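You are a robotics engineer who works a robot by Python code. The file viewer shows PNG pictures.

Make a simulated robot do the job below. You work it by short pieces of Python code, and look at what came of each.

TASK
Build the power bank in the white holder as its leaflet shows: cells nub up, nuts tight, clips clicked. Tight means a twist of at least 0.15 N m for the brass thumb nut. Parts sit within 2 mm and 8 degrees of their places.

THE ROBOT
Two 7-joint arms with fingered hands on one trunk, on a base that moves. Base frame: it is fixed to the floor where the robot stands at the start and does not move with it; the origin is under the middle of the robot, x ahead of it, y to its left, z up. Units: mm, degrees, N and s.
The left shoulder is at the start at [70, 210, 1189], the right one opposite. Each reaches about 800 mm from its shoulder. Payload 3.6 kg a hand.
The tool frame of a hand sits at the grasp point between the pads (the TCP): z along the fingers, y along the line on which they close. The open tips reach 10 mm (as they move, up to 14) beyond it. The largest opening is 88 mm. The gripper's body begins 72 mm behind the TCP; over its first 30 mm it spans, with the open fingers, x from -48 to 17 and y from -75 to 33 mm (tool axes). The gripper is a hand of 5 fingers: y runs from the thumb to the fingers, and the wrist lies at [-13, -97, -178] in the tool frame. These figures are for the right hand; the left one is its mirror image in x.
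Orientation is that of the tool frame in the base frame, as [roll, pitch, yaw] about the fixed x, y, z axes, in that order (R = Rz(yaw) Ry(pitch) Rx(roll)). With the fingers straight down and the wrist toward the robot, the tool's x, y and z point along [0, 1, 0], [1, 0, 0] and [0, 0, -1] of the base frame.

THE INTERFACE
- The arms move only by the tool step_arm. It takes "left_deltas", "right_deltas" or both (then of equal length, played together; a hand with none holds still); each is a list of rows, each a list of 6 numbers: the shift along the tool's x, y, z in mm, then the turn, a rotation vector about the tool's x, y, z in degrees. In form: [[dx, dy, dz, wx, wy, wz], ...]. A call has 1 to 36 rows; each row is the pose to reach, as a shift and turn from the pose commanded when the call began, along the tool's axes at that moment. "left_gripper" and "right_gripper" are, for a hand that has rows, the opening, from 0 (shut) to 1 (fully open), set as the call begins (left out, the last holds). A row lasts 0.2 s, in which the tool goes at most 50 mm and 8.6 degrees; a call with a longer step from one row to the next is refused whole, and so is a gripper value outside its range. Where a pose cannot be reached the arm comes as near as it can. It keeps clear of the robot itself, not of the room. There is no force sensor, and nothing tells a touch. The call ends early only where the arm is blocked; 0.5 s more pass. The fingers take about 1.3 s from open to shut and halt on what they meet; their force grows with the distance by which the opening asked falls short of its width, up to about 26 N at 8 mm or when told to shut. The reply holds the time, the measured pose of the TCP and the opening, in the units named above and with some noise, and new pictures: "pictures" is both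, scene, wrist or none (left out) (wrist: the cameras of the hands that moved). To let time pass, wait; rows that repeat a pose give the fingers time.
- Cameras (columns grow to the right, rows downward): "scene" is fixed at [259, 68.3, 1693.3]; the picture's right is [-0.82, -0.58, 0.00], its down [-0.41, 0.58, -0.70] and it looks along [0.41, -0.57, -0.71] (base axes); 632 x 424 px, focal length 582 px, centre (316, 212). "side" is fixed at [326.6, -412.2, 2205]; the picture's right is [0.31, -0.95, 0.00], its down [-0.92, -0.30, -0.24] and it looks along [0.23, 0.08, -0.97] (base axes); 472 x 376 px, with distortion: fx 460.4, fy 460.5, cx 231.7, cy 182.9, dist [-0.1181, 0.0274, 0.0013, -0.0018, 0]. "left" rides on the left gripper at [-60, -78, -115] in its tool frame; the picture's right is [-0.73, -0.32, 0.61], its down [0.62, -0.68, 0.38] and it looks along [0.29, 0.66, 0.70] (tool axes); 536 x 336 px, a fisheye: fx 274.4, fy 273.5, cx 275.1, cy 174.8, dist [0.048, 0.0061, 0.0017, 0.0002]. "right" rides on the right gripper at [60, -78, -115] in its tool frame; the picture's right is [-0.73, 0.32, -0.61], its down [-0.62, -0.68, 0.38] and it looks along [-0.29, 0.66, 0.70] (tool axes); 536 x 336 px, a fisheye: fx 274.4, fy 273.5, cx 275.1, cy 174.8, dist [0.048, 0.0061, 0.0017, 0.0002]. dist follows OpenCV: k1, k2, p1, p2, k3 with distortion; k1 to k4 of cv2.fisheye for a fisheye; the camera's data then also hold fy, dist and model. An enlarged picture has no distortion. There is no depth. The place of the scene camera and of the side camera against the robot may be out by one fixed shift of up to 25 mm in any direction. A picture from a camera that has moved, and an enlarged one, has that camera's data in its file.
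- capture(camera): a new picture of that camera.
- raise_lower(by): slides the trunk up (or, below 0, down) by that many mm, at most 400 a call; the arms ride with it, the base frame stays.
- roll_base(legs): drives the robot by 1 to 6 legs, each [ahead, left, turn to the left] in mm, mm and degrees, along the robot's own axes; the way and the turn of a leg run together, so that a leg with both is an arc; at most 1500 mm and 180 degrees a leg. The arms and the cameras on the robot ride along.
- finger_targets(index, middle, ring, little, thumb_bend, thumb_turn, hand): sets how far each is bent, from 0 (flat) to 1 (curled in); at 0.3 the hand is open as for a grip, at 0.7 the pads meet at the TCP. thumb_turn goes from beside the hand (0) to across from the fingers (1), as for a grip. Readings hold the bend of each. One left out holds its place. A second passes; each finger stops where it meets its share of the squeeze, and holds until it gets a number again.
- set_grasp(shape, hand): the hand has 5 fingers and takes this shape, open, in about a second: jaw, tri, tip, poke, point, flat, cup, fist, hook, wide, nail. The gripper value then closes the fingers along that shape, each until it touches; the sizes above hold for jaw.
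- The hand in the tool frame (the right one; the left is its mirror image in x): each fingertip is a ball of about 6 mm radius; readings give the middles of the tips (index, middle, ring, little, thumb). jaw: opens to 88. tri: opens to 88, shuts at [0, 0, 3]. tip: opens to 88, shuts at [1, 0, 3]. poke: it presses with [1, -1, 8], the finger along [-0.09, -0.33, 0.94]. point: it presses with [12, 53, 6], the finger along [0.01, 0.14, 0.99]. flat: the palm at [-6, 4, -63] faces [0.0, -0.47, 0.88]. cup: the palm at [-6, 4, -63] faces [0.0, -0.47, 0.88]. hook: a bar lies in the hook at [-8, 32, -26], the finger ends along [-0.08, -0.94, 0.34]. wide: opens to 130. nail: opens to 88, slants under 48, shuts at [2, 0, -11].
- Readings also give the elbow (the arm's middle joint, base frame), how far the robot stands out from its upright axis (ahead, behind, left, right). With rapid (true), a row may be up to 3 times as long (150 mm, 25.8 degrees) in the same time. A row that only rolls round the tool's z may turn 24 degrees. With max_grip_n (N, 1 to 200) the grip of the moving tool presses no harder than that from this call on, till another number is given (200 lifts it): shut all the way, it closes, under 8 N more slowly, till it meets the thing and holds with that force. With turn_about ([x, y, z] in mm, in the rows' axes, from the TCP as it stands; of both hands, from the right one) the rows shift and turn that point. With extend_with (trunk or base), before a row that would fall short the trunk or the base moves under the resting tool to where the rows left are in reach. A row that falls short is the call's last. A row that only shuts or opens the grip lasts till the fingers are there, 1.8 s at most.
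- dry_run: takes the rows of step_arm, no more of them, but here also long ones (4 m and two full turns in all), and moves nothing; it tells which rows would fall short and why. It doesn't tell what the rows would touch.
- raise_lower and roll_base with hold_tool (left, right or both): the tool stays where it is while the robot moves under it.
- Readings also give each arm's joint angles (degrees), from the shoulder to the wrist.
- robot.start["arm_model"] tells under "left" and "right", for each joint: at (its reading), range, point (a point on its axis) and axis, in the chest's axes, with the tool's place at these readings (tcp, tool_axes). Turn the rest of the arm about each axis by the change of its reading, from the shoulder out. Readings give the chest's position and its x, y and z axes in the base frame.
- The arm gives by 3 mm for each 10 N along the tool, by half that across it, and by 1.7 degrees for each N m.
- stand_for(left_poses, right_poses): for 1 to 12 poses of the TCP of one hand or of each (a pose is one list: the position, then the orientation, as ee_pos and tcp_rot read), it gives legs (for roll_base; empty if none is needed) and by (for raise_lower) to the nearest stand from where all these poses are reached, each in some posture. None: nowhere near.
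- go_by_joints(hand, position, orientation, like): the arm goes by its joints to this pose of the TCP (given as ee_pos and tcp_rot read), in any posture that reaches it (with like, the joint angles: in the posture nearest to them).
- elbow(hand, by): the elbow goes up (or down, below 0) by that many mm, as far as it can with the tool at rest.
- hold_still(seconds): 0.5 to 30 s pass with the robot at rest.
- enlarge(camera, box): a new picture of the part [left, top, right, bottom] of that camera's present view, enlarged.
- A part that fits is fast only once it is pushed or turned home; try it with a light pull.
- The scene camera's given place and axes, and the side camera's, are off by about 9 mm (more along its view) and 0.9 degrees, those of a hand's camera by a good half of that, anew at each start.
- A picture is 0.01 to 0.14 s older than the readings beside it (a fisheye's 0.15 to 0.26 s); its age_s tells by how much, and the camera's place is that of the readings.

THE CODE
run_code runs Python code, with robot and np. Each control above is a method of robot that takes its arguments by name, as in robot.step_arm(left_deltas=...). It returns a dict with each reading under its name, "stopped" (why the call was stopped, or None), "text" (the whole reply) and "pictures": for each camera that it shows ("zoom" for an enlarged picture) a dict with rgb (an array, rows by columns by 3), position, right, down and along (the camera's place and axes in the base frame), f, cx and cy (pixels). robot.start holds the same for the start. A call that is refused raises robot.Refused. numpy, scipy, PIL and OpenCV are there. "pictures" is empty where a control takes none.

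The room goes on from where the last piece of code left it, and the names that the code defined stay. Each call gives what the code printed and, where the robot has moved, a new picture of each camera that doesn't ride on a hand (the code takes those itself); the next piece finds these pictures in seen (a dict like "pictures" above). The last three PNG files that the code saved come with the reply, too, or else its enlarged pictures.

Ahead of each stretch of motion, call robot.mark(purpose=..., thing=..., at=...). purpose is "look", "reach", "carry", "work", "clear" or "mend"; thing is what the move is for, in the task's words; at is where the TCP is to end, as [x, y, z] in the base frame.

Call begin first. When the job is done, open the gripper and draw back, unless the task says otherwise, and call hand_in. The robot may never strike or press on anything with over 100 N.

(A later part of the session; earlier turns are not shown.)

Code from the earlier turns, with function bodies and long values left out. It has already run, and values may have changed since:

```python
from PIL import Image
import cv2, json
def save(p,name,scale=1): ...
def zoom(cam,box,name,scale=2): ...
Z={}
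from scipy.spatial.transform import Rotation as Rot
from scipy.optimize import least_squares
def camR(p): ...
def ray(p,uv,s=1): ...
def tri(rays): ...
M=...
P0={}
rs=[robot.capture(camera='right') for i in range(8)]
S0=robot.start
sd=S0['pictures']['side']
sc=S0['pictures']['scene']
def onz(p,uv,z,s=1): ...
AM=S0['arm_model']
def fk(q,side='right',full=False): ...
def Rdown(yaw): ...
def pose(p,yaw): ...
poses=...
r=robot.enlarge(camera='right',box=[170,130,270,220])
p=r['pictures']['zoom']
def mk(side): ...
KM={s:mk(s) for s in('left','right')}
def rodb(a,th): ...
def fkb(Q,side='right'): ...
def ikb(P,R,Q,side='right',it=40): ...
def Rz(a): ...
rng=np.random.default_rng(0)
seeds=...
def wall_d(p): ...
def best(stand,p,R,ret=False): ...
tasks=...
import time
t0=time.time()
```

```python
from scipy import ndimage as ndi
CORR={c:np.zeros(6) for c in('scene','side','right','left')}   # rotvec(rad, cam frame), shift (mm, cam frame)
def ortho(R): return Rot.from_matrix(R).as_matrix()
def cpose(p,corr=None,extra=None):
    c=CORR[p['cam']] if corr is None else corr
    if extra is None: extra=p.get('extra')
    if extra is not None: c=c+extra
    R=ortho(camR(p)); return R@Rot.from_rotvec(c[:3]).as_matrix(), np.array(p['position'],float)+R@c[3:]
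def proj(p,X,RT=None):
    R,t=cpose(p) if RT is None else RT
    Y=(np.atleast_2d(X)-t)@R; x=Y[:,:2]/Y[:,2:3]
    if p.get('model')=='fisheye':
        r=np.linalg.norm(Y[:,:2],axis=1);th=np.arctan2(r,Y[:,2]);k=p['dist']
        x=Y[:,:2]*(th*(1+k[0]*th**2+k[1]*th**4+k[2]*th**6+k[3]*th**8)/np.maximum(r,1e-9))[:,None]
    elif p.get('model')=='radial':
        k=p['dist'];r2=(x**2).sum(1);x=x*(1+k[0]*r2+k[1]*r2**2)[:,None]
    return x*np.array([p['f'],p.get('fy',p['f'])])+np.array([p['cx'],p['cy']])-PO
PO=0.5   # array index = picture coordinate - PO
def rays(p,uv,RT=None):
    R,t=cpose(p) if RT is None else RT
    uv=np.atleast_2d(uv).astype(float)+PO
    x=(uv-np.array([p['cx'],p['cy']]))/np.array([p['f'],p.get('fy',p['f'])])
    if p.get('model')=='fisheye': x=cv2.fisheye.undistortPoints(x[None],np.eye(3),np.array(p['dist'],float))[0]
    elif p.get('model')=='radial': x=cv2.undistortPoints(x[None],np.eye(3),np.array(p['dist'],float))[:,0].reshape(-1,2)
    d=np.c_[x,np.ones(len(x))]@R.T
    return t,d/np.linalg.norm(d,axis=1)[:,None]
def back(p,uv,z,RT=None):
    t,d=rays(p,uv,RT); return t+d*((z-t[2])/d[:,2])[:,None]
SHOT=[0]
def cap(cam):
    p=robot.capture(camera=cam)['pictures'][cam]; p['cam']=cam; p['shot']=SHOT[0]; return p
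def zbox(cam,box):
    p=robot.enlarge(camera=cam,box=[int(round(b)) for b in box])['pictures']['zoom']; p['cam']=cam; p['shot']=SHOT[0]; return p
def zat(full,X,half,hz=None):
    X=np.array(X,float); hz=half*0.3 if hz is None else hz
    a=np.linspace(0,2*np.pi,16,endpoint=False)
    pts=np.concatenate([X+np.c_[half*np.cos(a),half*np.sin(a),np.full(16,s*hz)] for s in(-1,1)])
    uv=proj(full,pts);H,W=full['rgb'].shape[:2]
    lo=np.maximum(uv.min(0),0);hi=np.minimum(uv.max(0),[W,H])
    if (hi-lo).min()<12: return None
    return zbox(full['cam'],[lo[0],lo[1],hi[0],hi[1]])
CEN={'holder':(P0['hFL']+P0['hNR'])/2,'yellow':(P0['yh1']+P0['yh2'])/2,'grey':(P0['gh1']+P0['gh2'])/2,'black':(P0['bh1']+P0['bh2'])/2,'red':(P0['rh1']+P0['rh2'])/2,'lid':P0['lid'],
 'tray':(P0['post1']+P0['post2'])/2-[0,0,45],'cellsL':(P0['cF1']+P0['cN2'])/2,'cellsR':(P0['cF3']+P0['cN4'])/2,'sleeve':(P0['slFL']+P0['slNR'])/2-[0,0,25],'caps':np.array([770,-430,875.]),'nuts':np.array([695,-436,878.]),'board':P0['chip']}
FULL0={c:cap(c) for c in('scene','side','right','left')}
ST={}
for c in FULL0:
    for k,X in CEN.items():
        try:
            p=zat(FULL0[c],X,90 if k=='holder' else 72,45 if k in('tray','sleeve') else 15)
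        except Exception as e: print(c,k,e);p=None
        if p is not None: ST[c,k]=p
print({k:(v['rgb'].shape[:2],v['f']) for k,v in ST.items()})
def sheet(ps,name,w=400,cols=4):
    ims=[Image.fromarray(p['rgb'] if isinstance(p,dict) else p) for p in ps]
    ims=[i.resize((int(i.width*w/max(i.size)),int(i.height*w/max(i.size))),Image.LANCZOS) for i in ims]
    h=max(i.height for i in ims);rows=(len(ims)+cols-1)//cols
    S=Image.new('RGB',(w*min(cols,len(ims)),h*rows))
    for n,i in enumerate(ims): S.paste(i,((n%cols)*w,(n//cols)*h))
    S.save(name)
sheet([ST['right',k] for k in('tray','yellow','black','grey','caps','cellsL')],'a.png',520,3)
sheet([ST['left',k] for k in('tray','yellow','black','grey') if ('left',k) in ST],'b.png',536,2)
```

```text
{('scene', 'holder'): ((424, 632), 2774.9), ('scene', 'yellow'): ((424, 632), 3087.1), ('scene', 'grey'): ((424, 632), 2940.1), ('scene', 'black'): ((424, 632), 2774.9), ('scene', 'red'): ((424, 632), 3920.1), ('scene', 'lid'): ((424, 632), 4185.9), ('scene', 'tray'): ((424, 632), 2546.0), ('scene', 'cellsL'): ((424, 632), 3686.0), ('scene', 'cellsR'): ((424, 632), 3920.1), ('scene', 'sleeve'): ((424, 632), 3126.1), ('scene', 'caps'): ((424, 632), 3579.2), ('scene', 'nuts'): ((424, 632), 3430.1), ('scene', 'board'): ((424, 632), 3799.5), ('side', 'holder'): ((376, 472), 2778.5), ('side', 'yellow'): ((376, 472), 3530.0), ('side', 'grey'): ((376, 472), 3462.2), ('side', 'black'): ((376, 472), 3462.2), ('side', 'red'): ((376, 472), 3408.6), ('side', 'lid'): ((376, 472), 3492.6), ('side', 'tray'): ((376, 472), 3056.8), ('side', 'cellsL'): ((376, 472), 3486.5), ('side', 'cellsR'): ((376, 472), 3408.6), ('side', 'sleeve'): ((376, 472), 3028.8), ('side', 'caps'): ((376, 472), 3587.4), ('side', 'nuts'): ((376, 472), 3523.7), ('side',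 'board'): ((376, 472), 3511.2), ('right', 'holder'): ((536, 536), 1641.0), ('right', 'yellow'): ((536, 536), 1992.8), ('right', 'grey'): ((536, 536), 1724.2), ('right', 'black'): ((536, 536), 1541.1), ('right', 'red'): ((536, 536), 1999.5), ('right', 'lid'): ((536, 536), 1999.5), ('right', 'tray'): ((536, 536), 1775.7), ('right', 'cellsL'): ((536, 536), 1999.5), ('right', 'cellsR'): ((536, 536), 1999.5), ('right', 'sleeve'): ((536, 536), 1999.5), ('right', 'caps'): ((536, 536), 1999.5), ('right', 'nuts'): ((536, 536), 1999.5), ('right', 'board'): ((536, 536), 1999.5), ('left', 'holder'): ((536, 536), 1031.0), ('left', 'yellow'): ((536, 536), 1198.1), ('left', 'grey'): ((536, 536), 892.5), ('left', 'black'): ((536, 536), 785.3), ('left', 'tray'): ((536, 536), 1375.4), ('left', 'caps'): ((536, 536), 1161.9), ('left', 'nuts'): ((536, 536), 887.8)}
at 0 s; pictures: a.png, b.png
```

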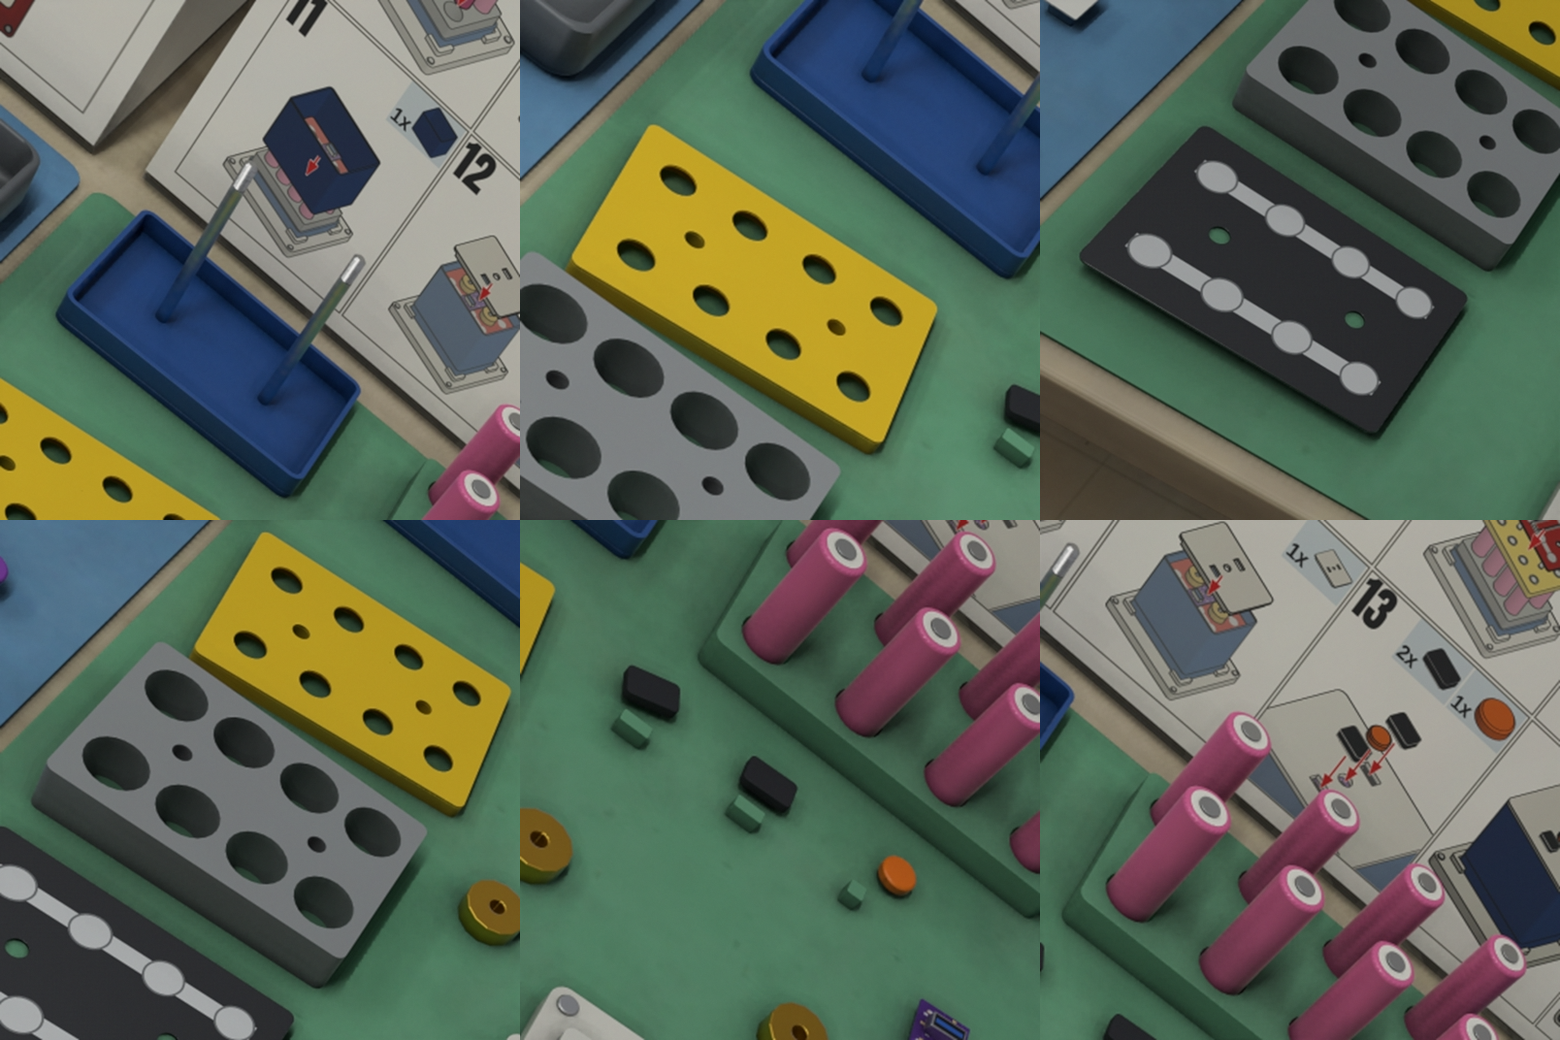

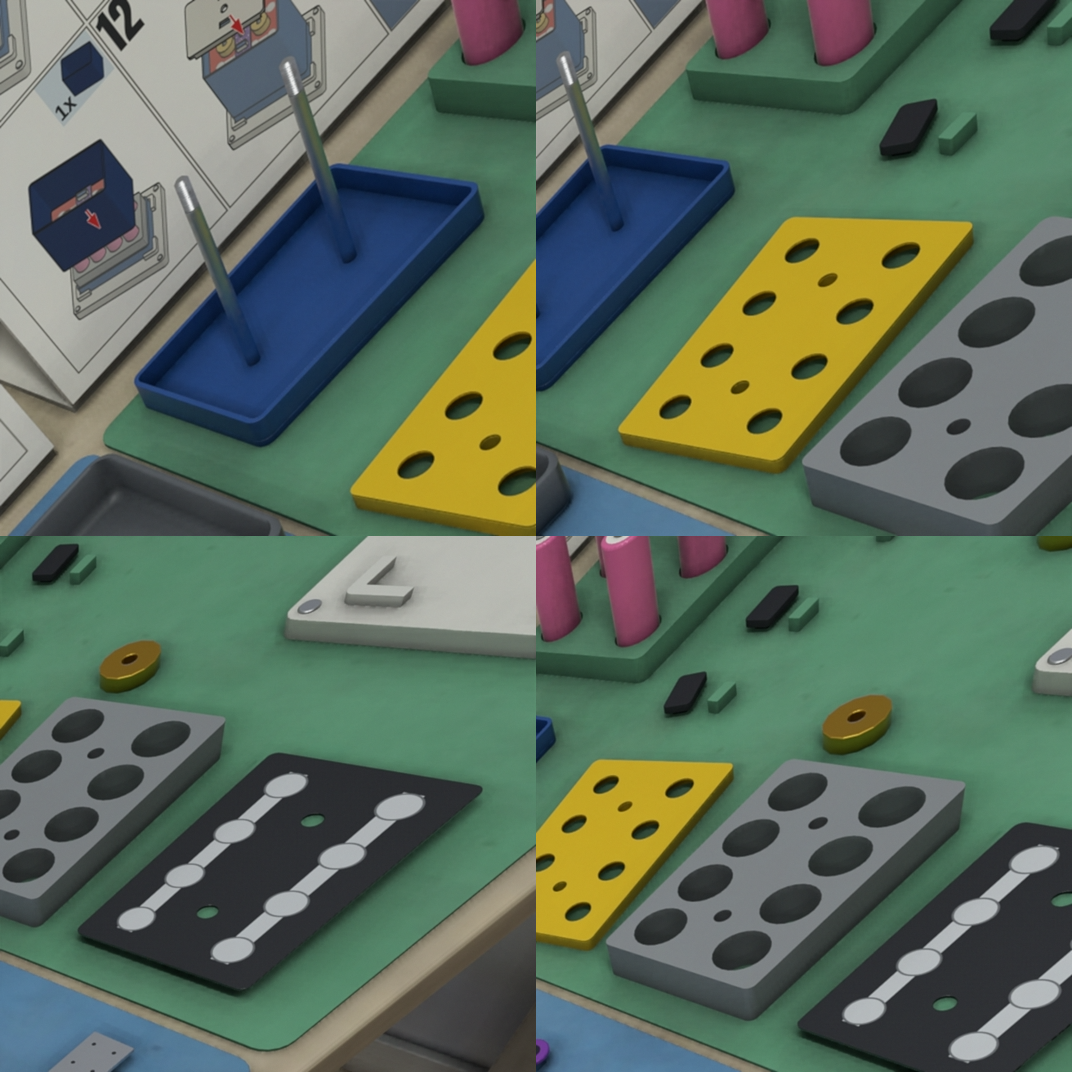

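```python
def circ(c,r,n=32,a0=0,a1=360,R=np.eye(3)):
    a=np.radians(np.linspace(a0,a1,n,endpoint=(a1-a0)<360)); N=np.c_[np.cos(a),np.sin(a),np.zeros(n)]@R.T
    T=np.c_[-np.sin(a),np.cos(a),np.zeros(n)]@R.T
    return np.array(c)+r*N,T
def smooth(p):
    if '_s' not in p: p['_s']=ndi.gaussian_filter(p['rgb'].astype(np.float32),(0.8,0.8,0))
    return p['_s']
def samp(p,uv):
    im=smooth(p); sh=uv.shape[:-1]; u=uv.reshape(-1,2)
    return np.stack([ndi.map_coordinates(im[...,k],[u[:,1],u[:,0]],order=1,mode='nearest') for k in range(3)],-1).reshape(*sh,3)
def imnorm(p,X,T,RT=None):
    uv=proj(p,X,RT); t=proj(p,X+0.05*T,RT)-uv; t/=np.maximum(np.linalg.norm(t,axis=1),1e-9)[:,None]
    return uv,np.c_[t[:,1],-t[:,0]]
def inside(p,uv,m=3):
    H,W=p['rgb'].shape[:2]; return (uv[:,0]>m)&(uv[:,1]>m)&(uv[:,0]<W-1-m)&(uv[:,1]<H-1-m)
def edges(p,uv,n,win,prior=0.5):
    s=np.arange(-win-1.5,win+1.51,0.5); pr=samp(p,uv[:,None]+s[None,:,None]*n[:,None])
    g=np.linalg.norm(pr[:,2:]-pr[:,:-2],axis=2); s=s[1:-1]
    pk=np.zeros_like(g,bool); pk[:,1:-1]=(g[:,1:-1]>=g[:,2:])&(g[:,1:-1]>=g[:,:-2])
    sc=np.sqrt(g)*pk*(1-prior*(s/(win+1))**2)[None]
    i=np.clip(sc.argmax(1),2,len(s)-3); k=np.arange(len(uv))
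    a,b,c=g[k,i-2],g[k,i],g[k,i+2]; d=np.clip(0.5*(a-c)/np.minimum(a-2*b+c,-1e-6),-1,1)
    off=s[i]+d; st=b*pk[k,i]*inside(p,uv+off[:,None]*n)
    return uv+off[:,None]*n,st
def coarse(p,uv,n,rad):
    ok=inside(p,uv); uv=uv[ok];n=n[ok]
    if len(uv)<10: return np.zeros(2)
    im=ndi.gaussian_filter(p['rgb'].astype(np.float32).sum(2)/3+0.5*(p['rgb'][...,0].astype(np.float32)-p['rgb'][...,1]),1.5); gy,gx=np.gradient(im)
    g=np.arange(-rad,rad+1,1.5); D=np.stack(np.meshgrid(g,g),-1).reshape(-1,2)
    q=np.rint(uv[None]+D[:,None]).astype(int);H,W=im.shape;x=np.clip(q[...,0],0,W-1);y=np.clip(q[...,1],0,H-1)
    sc=np.sqrt(np.abs(gx[y,x]*n[:,0]+gy[y,x]*n[:,1])).sum(1)
    return D[sc.argmax()]
def fitcirc(p,c,r,win,shift=np.zeros(2),mins=4):
    X,T=circ(c,r,40); uv,n=imnorm(p,X,T); uv=uv+shift
    if inside(p,uv).mean()<0.95: return None
    cc=back(p,proj(p,c)+shift,c[2])[0]; rr=r
    for it in range(3):
        X,T=circ(cc,rr,40); uv,n=imnorm(p,X,T)
        e,st=edges(p,uv,n,win if it==0 else 2); ok=st>mins
        if ok.sum()<28: return None
        B=back(p,e[ok],c[2])[:,:2]
        s=least_squares(lambda x:np.linalg.norm(B-x[:2],axis=1)-x[2],[cc[0],cc[1],rr],loss='cauchy',f_scale=0.12)
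        cc=np.array([s.x[0],s.x[1],c[2]]);rr=s.x[2]
    q=np.mean(np.abs(s.fun)<0.25)*ok.mean()
    if q<0.7 or abs(rr-r)>0.7: return None
    return proj(p,cc)[0],rr,q
F={}
def plate_feats(nm,h1,h2,rb,rs):
    c=(h1+h2)/2; u=(h1-h2);u[2]=0;u/=np.linalg.norm(u); f=np.array([u[1],-u[0],0])
    F[nm+'h1']=[h1.copy(),rs];F[nm+'h2']=[h2.copy(),rs]
    for row,s in(('F',1),('N',-1)):
        for i in range(4): F[nm+row+str(i+1)]=[c+f*s*18.2+u*(1.5-i)*23.2,rb]
plate_feats('y',P0['yh1'],P0['yh2'],5.5,3);plate_feats('g',P0['gh1'],P0['gh2'],9.4,3);plate_feats('b',P0['bh1'],P0['bh2'],5.6,3);plate_feats('r',P0['rh1'],P0['rh2'],5.6,3)
for k in('hFL','hNL','hFR','hNR'): F[k]=[P0[k].copy(),3.2]
for k in('cF1','cF2','cF3','cF4','cN1','cN2','cN3','cN4'): F[k]=[P0[k].copy(),7.0]
F['lid']=[P0['lid'].copy(),4.2];F['nut1']=[P0['nut1'].copy(),2.8];F['nut2']=[P0['nut2'].copy(),2.8]
def detect(p,keys,rad=0,win=3):
    cs=[circ(F[k][0],F[k][1],24) for k in keys]
    sh=np.zeros(2)
    if rad:
        uv,n=imnorm(p,np.concatenate([c[0] for c in cs]),np.concatenate([c[1] for c in cs])); sh=coarse(p,uv,n,rad)
    out=[]
    for k in keys:
        r=fitcirc(p,F[k][0],F[k][1],win,sh)
        if r is not None: out.append((p,k,r[0],r[1]))
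    return out,sh
OBS=[]
for (c,k),p in ST.items():
    if k in('tray','sleeve','caps','board'): continue
    d=np.linalg.norm(CEN[k]-p['position'])
    o,sh=detect(p,list(F),rad=14*p['f']/d,win=4); OBS+=o; print(c,k,sh,len(o))
def ba(OBS,fixed_feats=(),verbose=True,freeshots=True):
    keys=sorted({o[1] for o in OBS if sum(1 for q in OBS if q[1]==o[1] )>1}-set(fixed_feats)); cams=['scene','side','right','left']
    pics={id(o[0]):o[0] for o in OBS}; shots=sorted({(p['cam'],p['shot']) for p in pics.values() if p['cam'] in('right','left')})
    grp={i:[o for o in OBS if id(o[0])==i and (o[1] in keys or o[1] in fixed_feats)] for i in pics}; grp={i:g for i,g in grp.items() if g}
    nk=len(keys);ki={k:i for i,k in enumerate(keys)}
    x0=np.r_[np.concatenate([CORR[c] for c in cams]),np.zeros(6*len(shots)),np.concatenate([F[k][0] for k in keys])]
    sig={'scene':np.r_[[0.012]*3,15,15,20],'side':np.r_[[0.012]*3,15,15,20],'right':np.r_[[0.006]*3,3,3,5],'left':np.r_[[0.006]*3,3,3,5]}
    ss=np.r_[[0.0018]*3,[0.35]*3]
    def res(x):
        C=x[:24].reshape(4,6);E=x[24:24+6*len(shots)].reshape(-1,6);X=x[24+6*len(shots):].reshape(-1,3);out=[]
        for i,g in grp.items():
            p=pics[i];e=E[shots.index((p['cam'],p['shot']))] if p['cam'] in('right','left') else np.zeros(6)
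            RT=cpose(p,C[cams.index(p['cam'])],e)
            Xs=np.array([X[ki[o[1]]] if o[1] in ki else F[o[1]][0] for o in g])
            out.append(((proj(p,Xs,RT)-np.array([o[2] for o in g]))/0.3).ravel())
        r=np.concatenate(out); r=np.sign(r)*np.sqrt(4*np.log1p(r**2/4))
        return np.r_[r,np.concatenate([C[j]/sig[c] for j,c in enumerate(cams)]),(E/ss).ravel()]
    s=least_squares(res,x0,x_scale='jac',max_nfev=60)
    x=s.x
    for j,c in enumerate(cams): CORR[c]=x[6*j:6*j+6]
    E=x[24:24+6*len(shots)].reshape(-1,6)
    for p in pics.values():
        if p['cam'] in('right','left'): p['extra']=E[shots.index((p['cam'],p['shot']))]
    for k,X in zip(keys,x[24+6*len(shots):].reshape(-1,3)): F[k][0]=X
    cov=np.linalg.pinv(s.jac.T@s.jac);sd=np.sqrt(np.diag(cov))
    if verbose:
        print('rms px',np.sqrt(np.mean(s.fun[:-24-6*len(shots)]**2))*0.3)
        for j,c in enumerate(cams): print(c,np.degrees(CORR[c][:3]),CORR[c][3:],'+-',np.degrees(sd[6*j:6*j+3]),sd[6*j+3:6*j+6])
        for sname,e in zip(shots,E): print(sname,np.degrees(e[:3]),e[3:])
    return dict(zip(shots,E))
t0=time.time();EX=ba(OBS);print(time.time()-t0)
for k in F: print(k,F[k][0],np.round([o[3] for o in OBS if o[1]==k],2))
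```

```text
scene holder [-8.73 -2.73] 5
scene yellow [-11.08  -2.08] 18
scene grey [-9.48 -1.98] 25
scene black [-9.23 -1.73] 17
scene red [-10.34  -4.34] 10
scene lid [-12.19  -3.19] 1
scene cellsL [-2.93 -2.93] 0
scene cellsR [-3.99 -2.49] 0
scene nuts [-11.1  -2.1] 4
side holder [1.3 8.8] 5
side yellow [ 2.09 11.09] 10
side grey [1.8 9.3] 16
side black [1.65 9.15] 10
side red [ 1.4 10.4] 10
side lid [ 1.3 11.8] 1
side cellsL [ 7.99 18.49] 0
side cellsR [ 8.94 14.94] 0
side nuts [ 1.68 10.68] 4
right holder [-36.1  14.9] 3
right yellow [-38.09  14.41] 10
right grey [-33.94  12.56] 15
right black [-36.9  11.1] 14
right red [-44.82  21.18] 10
right lid [-38.58  19.92] 1
right cellsL [-27.84  27.66] 0
right cellsR [-29.98  28.52] 0
right nuts [-43.65  16.35] 3
left holder [12.27 24.27] 0
left yellow [-2.1 21.9] 0
left grey [-1.65 23.85] 0
left black [-1.41 21.09] 0
left nuts [  9.95 -12.55] 0
rms px 0.0616277949355744
scene [0.03 0.37 0.38] [-3.09 16.93 -0.78] +- [0.28 0.28 0.28] [ 6.17  4.14 10.14]
side [ 0.25 -0.23  0.31] [-4.22  6.49 -0.58] +- [0.29 0.29 0.29] [ 5.84  6.91 15.49]
right [ 0.03 -0.15 -0.14] [ 0.88 -0.18  0.34] +- [0.28 0.27 0.28] [2.91 2.93 4.76]
left [ 0. -0.  0.] [ 0. -0.  0.] +- [0.34 0.34 0.34] [3. 3. 5.]
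('right', 0) [ 0.   -0.01 -0.01] [ 0.01 -0.    0.  ]
4.831724643707275
yh1 [ 725.96 -268.48  862.5 ] [2.97 2.96 2.96 2.9  2.88]
yh2 [ 738.23 -313.65  862.36] [2.96 2.95 2.97 2.89 2.87]
yF1 [ 740.55 -252.38  862.4 ] [5.41 5.45 5.26 5.24]
yF2 [ 746.69 -274.96  862.32] [5.42 5.41 5.46 5.26 5.23]
yF3 [ 752.83 -297.54  862.26] [5.42 5.4  5.45 5.26 5.23]
yF4 [ 758.97 -320.13  862.17] [5.41 5.39 5.45 5.26 5.23]
yN1 [ 705.22 -261.98  862.43] [5.44 5.42 5.46 5.45 5.3  5.27]
yN2 [ 711.35 -284.56  862.35] [5.43 5.41 5.46 5.46 5.29 5.26]
yN3 [ 717.49 -307.14  862.28] [5.42 5.42 5.46 5.46 5.28 5.26]
yN4 [ 723.64 -329.73  862.2 ] [5.42 5.43 5.46 5.45 5.45 5.27 5.26]
gh1 [ 638.51 -278.64  875.81] [2.95 2.94 2.93 2.96 2.85]
gh2 [ 644.96 -325.01  875.65] [2.95 2.93 2.93 2.96 2.84]
gF1 [ 655.01 -264.52  875.87] [9.46 9.46 9.4  9.23]
gF2 [ 658.24 -287.7   875.79] [9.46 9.45 9.41 9.23 9.22]
gF3 [ 661.47 -310.89  875.71] [9.45 9.45 9.45 9.41 9.22 9.21]
gF4 [ 664.68 -334.05  875.65] [9.46 9.45 9.42 9.22]
gN1 [ 618.77 -269.56  875.86] [9.46 9.46 9.41 9.23]
gN2 [ 621.99 -292.75  875.77] [9.46 9.47 9.46 9.41 9.41 9.23]
gN3 [ 625.2  -315.93  875.7 ] [9.45 9.45 9.42 9.41 9.23]
gN4 [ 628.43 -339.12  875.61] [9.45 9.45 9.41 9.41 9.22]
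bh1 [ 553.73 -288.99  863.16] [2.87 2.87 2.83]
bh2 [ 559.63 -335.44  862.94] [2.85 2.86 2.9  2.71]
bF1 [ 570.46 -275.07  863.84] [5.66 5.7  5.64 5.63 5.61]
bF2 [ 573.4  -298.31  863.74] [5.67 5.71 5.61]
bF3 [ 580.75 -330.11  876.76] [5.72]
bF4 [ 579.23 -344.71  863.7 ] [5.7  5.71 5.67 5.6 ]
bN1 [ 534.04 -279.64  863.92] [5.65 5.59]
bN2 [ 343.16  -40.17 1424.65] [5.62 5.66]
bN3 [ 539.95 -326.09  863.69] [5.66 5.61 5.55]
bN4 [ 542.89 -349.31  863.67] [5.69 5.61 5.56]
rh1 [ 604.84 -629.04  863.27] [3.06 2.93 2.96]
rh2 [ 608.9  -675.64  863.14] [3.03 2.95 2.95]
rF1 [ 622.14 -615.9   863.27] [5.56 5.54 5.46]
rF2 [ 624.16 -639.21  863.26] [5.55 5.55 5.47]
rF3 [ 626.21 -662.46  863.16] [5.57 5.54 5.51]
rF4 [ 628.2  -685.82  863.16] [5.58 5.53 5.47]
rN1 [ 585.61 -619.06  863.33] [5.53 5.5  5.41]
rN2 [ 587.6  -642.39  863.37] [5.54 5.5  5.42]
rN3 [ 589.65 -665.62  863.23] [5.52 5.5  5.44]
rN4 [ 591.67 -688.99  863.21] [5.53 5.51 5.43]
hFL [ 641.5  -416.21  865.64] [3.61 3.62 3.7  3.65 3.61 3.61]
hNL [ 540.6  -429.    865.74] [3.66 3.73]
hFR [ 656.31 -533.29  865.29] [3.63 3.6  3.66 3.56]
hNR [ 555.42 -546.08  865.33] [3.63 3.72]
cF1 [ 873.34 -390.58  935.29] []
cF2 [ 878.22 -430.47  935.52] []
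cF3 [ 884.1  -470.5   934.93] []
cF4 [ 889.32 -510.47  935.17] []
cN1 [ 825.43 -397.04  935.34] []
cN2 [ 830.99 -437.2   934.69] []
cN3 [ 836.16 -476.9   935.54] []
cN4 [ 840.98 -516.92  935.39] []
lid [ 744.16 -624.55  863.48] [4.4  4.36 4.23]
nut1 [ 685.93 -378.92  863.81] [2.76 2.78 2.94 2.94 2.67 2.69]
nut2 [ 695.52 -478.49  863.55] [2.71 2.75 2.87 2.9  2.61 2.66]
at 0 s; pictures: none, as the robot has not moved
```

```python
def retri(k):
    rr=[]
    for n,u,v in M[k]:
        p=Z[n];p['cam']='side' if n[0]=='s' else 'scene';s=2.5 if n[0]=='s' else 2
        t,d=rays(p,[(u+.5)/s-.5,(v+.5)/s-.5]);rr.append((t,d[0]))
    return tri(rr)
P1={k:retri(k)[0] for k in M}
for k in M: print(k,P1[k],np.round(retri(k)[1][0],2))
plate_feats('b',F['bh1'][0],F['bh2'][0],5.6,2.9)
for k in F:
    if k[0]=='b' and k[1]!='h': F[k][0][2]+=0.7
    if k[0]=='c': F[k][0]=P1[k].copy()
    if k[0]=='h': F[k][1]=3.6
OBS=[]
for (c,k),p in ST.items():
    o,sh=detect(p,list(F),rad=(14*p['f']/np.linalg.norm(CEN[k]-p['position']) if c=='left' else 0),win=3); OBS+=o; print(c,k,sh,len(o),end='; ')
EX=ba(OBS)
for k in F:
    if k[0] in 'cbh': print(k,F[k][0],np.round([o[3] for o in OBS if o[1]==k],2))
tasks={'hold':([598,-481,872],7.5),'holdHi':([598,-481,1025],7.5),'tray':([846,-283,930],97.5),'trayP':([598,-481,945],97.5),'black':([557,-312,865],7.5),'cell':([886,-505,917],7.5),'cellHi':([886,-505,990],7.5),'sleeve':([873,-614,922],25),'sleeveHi':([873,-614,1020],25),'red':([607,-652,865],5),'lid':([744,-624,865],18),'cap':([772,-374,863],110),'nutA':([598,-481,945],-30)}
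for st in [(bx,by,h,z) for bx in(240,290) for by in(-40,-100,-150) for h in(-15,0,15) for z in(1280,1340)]:
    v=[int(best(st,p,Rdown(y))) for p,y in tasks.values()];print(st,v,min(v))
```

```text
yh1 [ 725.97 -268.39  862.42] 0.03
yh2 [ 738.26 -313.75  862.23] 0.1
yF1 [ 740.7  -252.41  862.17] 0.04
yF4 [ 758.96 -320.1   862.46] 0.11
yN1 [ 705.31 -261.99  862.42] 0.03
yN4 [ 723.79 -329.66  862.07] 0.09
post1 [ 844.51 -260.43  937.45] 0.03
post2 [ 850.23 -306.71  937.33] 0.01
gh1 [ 638.36 -278.68  876.05] 0.1
gh2 [ 644.92 -325.01  875.78] 0.0
bh1 [ 553.82 -289.02  863.35] 0.02
bh2 [ 559.6  -335.33  863.79] 0.08
nut1 [ 685.93 -379.2   863.96] 0.01
nut2 [ 695.62 -478.68  863.64] 0.06
hFL [ 641.58 -416.18  865.76] 0.11
hNL [ 540.68 -428.86  866.03] 0.06
hFR [ 656.48 -533.09  865.41] 0.0
hNR [ 555.45 -545.96  865.4 ] 0.15
rh1 [ 604.96 -628.88  863.06] 0.05
rh2 [ 609.13 -675.77  862.71] 0.06
lid [ 744.37 -624.54  863.17] 0.05
cF1 [ 871.3  -385.19  921.05] 0.26
cF2 [ 875.99 -425.49  921.12] 0.24
cF3 [ 881.7  -465.95  920.35] 0.02
cF4 [ 886.69 -506.33  920.49] 0.24
cN1 [ 822.92 -391.34  921.06] 0.22
cN2 [ 828.3  -431.91  920.22] 0.11
cN3 [ 833.29 -472.05  920.89] 0.06
cN4 [ 837.9  -512.48  920.62] 0.18
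btn [ 787.87 -477.38  861.09] 0.04
cap1 [ 772.8  -374.03  861.64] 0.29
cap2 [ 777.76 -422.82  861.35] 0.24
chip [ 721.42 -524.37  865.53] 0.07
matFL [ 878.7  -210.09  855.08] 0.39
slFL [ 883.7  -555.68  927.41] 0.38
slFR [ 926.58 -646.47  925.15] 0.02
slNR [ 862.76 -675.03  927.03] 0.13
slNL [ 820.22 -584.82  926.75] 0.09
scene holder [0. 0.] 5; scene yellow [0. 0.] 18; scene grey [0. 0.] 26; scene black [0. 0.] 17; scene red [0. 0.] 10; scene lid [0. 0.] 1; scene tray [0. 0.] 6; scene cellsL [0. 0.] 6; scene cellsR [0. 0.] 6; scene sleeve [0. 0.] 4; scene caps [0. 0.] 2; scene nuts [0. 0.] 4; scene board [0. 0.] 2; side holder [0. 0.] 5; side yellow [0. 0.] 10; side grey [0. 0.] 16; side black [0. 0.] 11; side red [0. 0.] 10; side lid [0. 0.] 1; side tray [0. 0.] 0; side cellsL [0. 0.] 6; side cellsR [0. 0.] 6; side sleeve [0. 0.] 0; side caps [0. 0.] 2; side nuts [0. 0.] 4; side board [0. 0.] 2; right holder [0. 0.] 5; right yellow [0. 0.] 16; right grey [0. 0.] 24; right black [0. 0.] 18; right red [0. 0.] 10; right lid [0. 0.] 1; right tray [0. 0.] 3; right cellsL [0. 0.] 7; right cellsR [0. 0.] 7; right sleeve [0. 0.] 2; right caps [0. 0.] 5; right nuts [0. 0.] 3; right board [0. 0.] 3; left holder [24.27 -7.23] 2; left yellow [18.9 -2.1] 15; left grey [14.85 -1.65] 19; left black [18.09 -1.41] 17; left tray [19.27 -3.23] 4; left caps [20.43 -3.57] 7; left nuts [17.45 -2.05] 6; rms px 0.07542798834320168
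scene [0.12 0.46 0.36] [-2.42 19.06 -1.54] +- [0.22 0.22 0.21] [3.67 2.92 5.53]
side [ 0.17 -0.1   0.33] [-7.21  7.05 -1.01] +- [0.23 0.22 0.22] [4.68 4.94 9.77]
right [-0.05 -0.08 -0.19] [-0.09  1.   -1.13] +- [0.22 0.22 0.22] [2.47 2.48 3.31]
left [-0.18 -0.17 -0.02] [-0.76 -1.54  1.29] +- [0.22 0.22 0.22] [2.45 2.42 3.83]
('left', 0) [-0.02 -0.02 -0.  ] [-0.01 -0.02  0.01]
('right', 0) [-0.   -0.01 -0.02] [-0.    0.01 -0.01]
bh1 [ 551.53 -289.8   862.61] [2.89 2.87 2.86 2.76 2.76 2.77]
bh2 [ 557.4  -336.28  862.51] [2.86 2.87 2.93 2.79 2.75]
bF1 [ 568.28 -275.89  863.26] [5.68 5.71 5.7  5.69 5.76 5.77 5.79]
bF2 [ 571.14 -299.12  863.35] [5.67 5.71 5.72 5.8 ]
bF3 [ 574.04 -322.33  863.35] [5.68 5.7  5.73 5.75]
bF4 [ 577.01 -345.56  863.24] [5.72 5.72 5.73 5.76 5.81]
bN1 [ 531.87 -280.43  863.32] [5.67 5.66 5.68 5.73]
bN2 [ 534.79 -303.68  863.32] [5.63 5.67 5.67 5.7  5.71]
bN3 [ 537.74 -326.9   863.21] [5.66 5.67 5.7 ]
bN4 [ 540.64 -350.14  863.28] [5.69 5.67 5.72]
hFL [ 639.23 -417.15  865.32] [3.62 3.63 3.75 3.7  3.73 3.72 3.71 3.68 3.67]
hNL [ 538.28 -429.82  865.52] [3.67 3.77 3.7 ]
hFR [ 653.92 -534.26  865.27] [3.65 3.62 3.66 3.71 3.68 3.67 3.66]
hNR [ 553.01 -546.94  865.4 ] [3.65 3.76 3.69]
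cF1 [ 869.33 -386.31  919.63] [7.11 7.09 7.04 7.05]
cF2 [ 874.4  -426.69  919.6 ] [7.1  7.11 7.1  7.09 7.05 7.05 7.05]
cF3 [ 879.49 -467.1   919.56] [7.12 7.11 7.15 7.09 7.09 7.08 7.05]
cF4 [ 884.49 -507.41  919.65] [7.1  7.13 7.09 7.36 7.12 7.13]
cN1 [ 820.81 -392.35  919.82] [7.16 7.11 7.11 7.09 7.13 7.12 7.12]
cN2 [ 825.85 -432.74  919.81] [7.11 7.12 7.1  7.1  7.13 7.13 7.13]
cN3 [ 830.94 -473.14  919.76] [7.13 7.1  7.09 7.09 7.08 7.13 7.13]
cN4 [ 835.99 -513.49  919.79] [7.12 7.17 7.09 7.13 7.15]
(240, -40, -15, 1280) [41, 26, -1, 13, 18, -1, -1, -1, -1, 48, -1, -1, 24] -1
(240, -40, -15, 1340) [51, 30, -1, 13, 29, -1, -1, -1, -1, 44, -1, -1, 31] -1
(240, -40, 0, 1280) [35, 20, -1, 11, 12, 31, 43, -1, -1, 59, 27, -1, 17] -1
(240, -40, 0, 1340) [45, 24, -1, 17, 23, -1, 35, -1, -1, 53, -1, -1, 25] -1
(240, -40, 15, 1280) [34, 14, 14, 21, 8, 49, 45, -1, -1, 45, 37, 8, 14] -1
(240, -40, 15, 1340) [44, 23, 13, 26, 20, 36, 49, -1, -1, 40, -1, 5, 22] -1
(240, -100, -15, 1280) [33, 17, -1, 18, 16, -1, 30, -1, -1, 58, 37, -1, 18] -1
(240, -100, -15, 1340) [43, 22, -1, 22, 27, -1, -1, -1, -1, 54, -1, -1, 22] -1
(240, -100, 0, 1280) [26, 10, 9, 18, 9, 49, 42, -1, -1, 56, 52, 10, 10] -1
(240, -100, 0, 1340) [36, 14, -1, 24, 20, 34, 48, -1, -1, 67, 38, -1, 18] -1
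(240, -100, 15, 1280) [24, 7, 20, 29, 5, 54, 45, -1, 26, 42, 56, 16, 5] -1
(240, -100, 15, 1340) [32, 12, 20, 32, 17, 54, 54, -1, 26, 37, 47, 16, 14] -1
(240, -150, -15, 1280) [28, 12, -1, 19, 15, 27, 42, -1, -1, 50, 49, -1, 8] -1
(240, -150, -15, 1340) [38, 16, -1, 27, 21, -1, 31, -1, -1, 62, 37, -1, 15] -1
(240, -150, 0, 1280) [20, 3, 13, 4, 9, 49, 43, 14, 32, 20, 53, 14, 0] 0
(240, -150, 0, 1340) [31, 8, -1, 18, 20, 46, 47, -1, 31, 38, 48, 7, 10] -1
(240, -150, 15, 1280) [17, -1, 24, 33, 3, 53, 44, 37, 35, 35, 57, 22, 0] -1
(240, -150, 15, 1340) [28, 4, 24, 39, 16, 58, 52, 25, 36, 36, 63, 23, 9] 4
(290, -40, -15, 1280) [34, 19, -1, 14, 12, 31, 42, -1, -1, 52, 31, -1, 16] -1
(290, -40, -15, 1340) [44, 23, -1, 19, 23, -1, 34, -1, -1, 52, -1, -1, 24] -1
(290, -40, 0, 1280) [30, 14, 17, 15, 7, 50, 45, -1, -1, 54, 45, 12, 10] -1
(290, -40, 0, 1340) [40, 18, 16, 19, 18, 44, 48, -1, -1, 57, 27, 10, 19] -1
(290, -40, 15, 1280) [30, 12, 22, 27, 5, 56, 48, -1, 20, 28, 44, 17, 10] -1
(290, -40, 15, 1340) [40, 18, 24, 30, 17, 53, 56, -1, 10, 24, 33, 19, 18] -1
(290, -100, -15, 1280) [26, 9, 7, 20, 10, 49, 44, -1, -1, 57, 45, 9, 10] -1
(290, -100, -15, 1340) [36, 14, -1, 25, 21, 33, 47, -1, -1, 58, 40, -1, 18] -1
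(290, -100, 0, 1280) [21, 3, 22, 22, 4, 50, 45, 31, 31, 50, 54, 19, 3] 3
(290, -100, 0, 1340) [31, 8, 22, 27, 16, 53, 49, -1, 33, 60, 52, 19, 11] -1
(290, -100, 15, 1280) [20, 2, 27, 34, 1, 58, 47, 38, 32, 28, 53, 24, 0] 0
(290, -100, 15, 1340) [30, 7, 29, 39, 14, 64, 56, 29, 35, 25, 56, 23, 9] 7
(290, -150, -15, 1280) [20, 3, 11, 3, 10, 47, 39, 15, 33, 46, 51, 14, -1] -1
(290, -150, -15, 1340) [31, 8, -1, 13, 21, 45, 47, -1, 31, 57, 52, -1, 6] -1
(290, -150, 0, 1280) [14, -1, 25, 5, 4, 50, 42, 41, 37, 18, 49, 23, -1] -1
(290, -150, 0, 1340) [25, 1, 26, 14, 16, 54, 47, 37, 41, 31, 56, 23, 7] 1
(290, -150, 15, 1280) [13, -1, 30, 26, 0, 54, 44, 46, 44, 24, 51, 29, -1] -1
(290, -150, 15, 1340) [24, -1, 33, 33, 13, 60, 53, 51, 42, 25, 61, 28, 4] -1
at 0 s; pictures: none, as the robot has not moved
```

```python
def seg(a,b,n=12):
    a=np.array(a,float);b=np.array(b,float);t=np.linspace(0,1,n)[:,None]
    return a+(b-a)*t,np.tile((b-a)/np.linalg.norm(b-a),(n,1))
def cat(L): return np.concatenate([l[0] for l in L]),np.concatenate([l[1] for l in L])
def rect(W,L,z,m=5,n=14,sides='FNLR',c=(0,0)):
    # W along local x (ahead), L along local y (left)
    w,l=W/2,L/2;o=np.array([c[0],c[1],0]);S={'F':((w,-l+m,z),(w,l-m,z)),'N':((-w,-l+m,z),(-w,l-m,z)),'L':((-w+m,l,z),(w-m,l,z)),'R':((-w+m,-l,z),(w-m,-l,z))}
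    return cat([seg(o+S[s][0],o+S[s][1],n) for s in sides])
def cyl(c,r,z0,z1,cam,n=12):
    d=np.array([cam[0]-c[0],cam[1]-c[1]]);D=np.linalg.norm(d);a=np.arctan2(d[1],d[0]);b=np.arccos(r/D);L=[]
    for s in(-1,1):
        x,y=c[0]+r*np.cos(a+s*b),c[1]+r*np.sin(a+s*b);L.append(seg((x,y,z0),(x,y,z1),n))
    return cat(L)
def PR(v): return Rot.from_euler('xyz',[v.get('rx',0),v.get('ry',0),v.get('yaw',0)],degrees=True).as_matrix(),np.array([v['x'],v['y'],v['z']],float)
def wm(model,v,p):
    R,t=PR(v); cam=R.T@(cpose(p)[1]-t); X,T=model(v,cam); return X@R.T+t,T@R.T
def fit(model,v,free,pics,wins=(6,3,2),mins=3,prior=None,verbose=True,fs=0.4,mask=None):
    v=dict(v); free=free.split() if isinstance(free,str) else free; v0=dict(v)
    for k in free: v.setdefault(k,0.); v0.setdefault(k,0.)
    for win in wins:
        D=[]
        for p in pics:
            X,T=wm(model,v,p);uv,n=imnorm(p,X,T);e,st=edges(p,uv,n,win);ok=(st>mins)&inside(p,uv)
            if mask is not None: ok&=mask(p,uv)
            D.append((p,e,n,ok))
        def res(x):
            w=dict(v);w.update(zip(free,x));o=[((proj(p,wm(model,w,p)[0])-e)*n).sum(1)[ok] for p,e,n,ok in D]
            if prior: o.append(np.array([(w[k]-v0[k])/s*0.3 for k,s in prior.items()]))
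            return np.concatenate(o)
        s=least_squares(res,[v[k] for k in free],loss='cauchy',f_scale=max(fs,win/4),x_scale='jac',diff_step=None)
        v.update(zip(free,map(float,s.x)))
    sd=np.sqrt(np.diag(np.linalg.pinv(s.jac.T@s.jac)))*0.4
    if verbose: print(' '.join(f'{k}={v[k]:.2f}({e:.2f})' for k,e in zip(free,sd)),'| n',len(s.fun),'inl %.2f'%np.mean(np.abs(s.fun)<0.7))
    return v
def over(p,items,s=2):
    im=cv2.resize(p['rgb'],None,fx=s,fy=s,interpolation=cv2.INTER_CUBIC)
    for j,it in enumerate(items):
        X=wm(it[0],it[1],p)[0] if isinstance(it,tuple) else np.atleast_2d(it)
        for u in proj(p,X):
            if np.all(np.abs(u)<5000): cv2.circle(im,(int((u[0]+.5)*s*8-4),int((u[1]+.5)*s*8-4)),12,[(255,0,0),(0,255,255),(255,0,255),(0,255,0)][j%4],-1,cv2.LINE_AA,3)
    return im
def pose2(a,b):
    c=(a+b)/2;d=a-b;return dict(x=c[0],y=c[1],z=c[2],yaw=np.degrees(np.arctan2(d[1],d[0]))-90)
def m_rect(v,cam): return rect(v['W'],v['L'],0)
def pics_of(k): return [ST[c,k] for c in('scene','side','right','left') if (c,k) in ST]
V={}
for nm,k in(('yellow','y'),('grey','g'),('black','b'),('red','r')):
    v=pose2(F[k+'h1'][0],F[k+'h2'][0]);v.update(W=67,L=100);print(nm,{a:round(b,2) for a,b in v.items()},np.linalg.norm(F[k+'h1'][0]-F[k+'h2'][0]))
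    V[nm]=fit(m_rect,v,'x y z yaw W L',pics_of(nm),wins=(7,3,2))
def m_trayrim(v,cam): return cat([rect(v['W'],v['L'],v['h']),rect(v['W']-2*v['t'],v['L']-2*v['t'],v['h'])])
def m_posts(v,cam): return cat([cyl((0,s*v['d']/2),v['r'],v.get('p0',8),v.get('p1',78),cam) for s in(1,-1)])
P1={k:retri(k)[0] for k in M}
v=pose2(P1['post1'],P1['post2']);v.update(z=854.5,W=72,L=105,h=10,t=2,d=46.8,r=2.6)
v=fit(m_posts,v,'x y yaw d r',pics_of('tray'),wins=(4,3,2))
V['tray']=fit(m_trayrim,v,'W L h t',pics_of('tray'),wins=(4,3,2))
def m_hold(v,cam):
    L=[]
    for sx in(1,-1):
        for sy in(1,-1):
            for o in(0,v['t']):
                L.append(seg((sx*(v['W']/2+o),sy*(v['L']/2-2),v['h']),(sx*(v['W']/2+o),sy*(v['L']/2-12),v['h']),5))
                L.append(seg((sx*(v['W']/2-2),sy*(v['L']/2+o),v['h']),(sx*(v['W']/2-12),sy*(v['L']/2+o),v['h']),5))
    return cat(L)
v=pose2((F['hFL'][0]+F['hNL'][0])/2,(F['hFR'][0]+F['hNR'][0])/2);v.update(W=73,L=105,h=4,t=4);print(v)
V['holder']=fit(m_hold,v,'x y yaw W L h t',pics_of('holder')[:3],wins=(4,3,2))
sheet([over(ST[c,'tray'],[(m_trayrim,V['tray']),(m_posts,V['tray'])]) for c in('scene','right')],'a.png',950,2)
sheet([over(ST[c,'holder'],[(m_hold,V['holder'])]) for c in('scene','right')],'b.png',950,2)
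```

```text
yellow {'x': np.float64(729.98), 'y': np.float64(-292.05), 'z': np.float64(861.78), 'yaw': np.float64(15.16), 'W': 67, 'L': 100} 46.81774085091965
x=729.95(0.03) y=-292.06(0.02) z=861.82(0.03) yaw=15.13(0.03) W=68.36(0.03) L=98.93(0.03) | n 224 inl 1.00
grey {'x': np.float64(639.57), 'y': np.float64(-302.7), 'z': np.float64(875.16), 'yaw': np.float64(7.86), 'W': 67, 'L': 100} 46.83213435294135
x=639.57(0.02) y=-302.69(0.02) z=875.20(0.03) yaw=7.85(0.03) W=68.38(0.03) L=98.97(0.03) | n 224 inl 1.00
black {'x': np.float64(554.46), 'y': np.float64(-313.04), 'z': np.float64(862.56), 'yaw': np.float64(7.19), 'W': 67, 'L': 100} 46.85139832251432
x=554.51(0.03) y=-313.02(0.02) z=862.83(0.05) yaw=7.14(0.03) W=67.20(0.04) L=97.86(0.04) | n 223 inl 0.93
red {'x': np.float64(604.4), 'y': np.float64(-653.35), 'z': np.float64(863.38), 'yaw': np.float64(4.93), 'W': 67, 'L': 100} 46.80197241985569
x=604.43(0.03) y=-653.43(0.04) z=863.05(0.06) yaw=4.92(0.04) W=67.27(0.04) L=97.88(0.05) | n 159 inl 0.97
x=845.60(0.04) y=-284.48(0.02) yaw=7.16(0.10) d=46.83(0.04) r=2.49(0.01) | n 177 inl 0.95
W=71.52(0.06) L=103.89(0.05) h=11.12(0.02) t=0.11(0.04) | n 397 inl 0.49
{'x': np.float64(596.1099307130867), 'y': np.float64(-482.0433786281633), 'z': np.float64(865.3770243549859), 'yaw': np.float64(7.159060540350481), 'W': 73, 'L': 105, 'h': 4, 't': 4}
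x=596.13(0.03) y=-482.07(0.02) yaw=7.15(0.02) W=74.13(0.04) L=104.72(0.05) h=4.53(0.05) t=4.55(0.03) | n 240 inl 1.00
at 0 s; pictures: a.png, b.png
```

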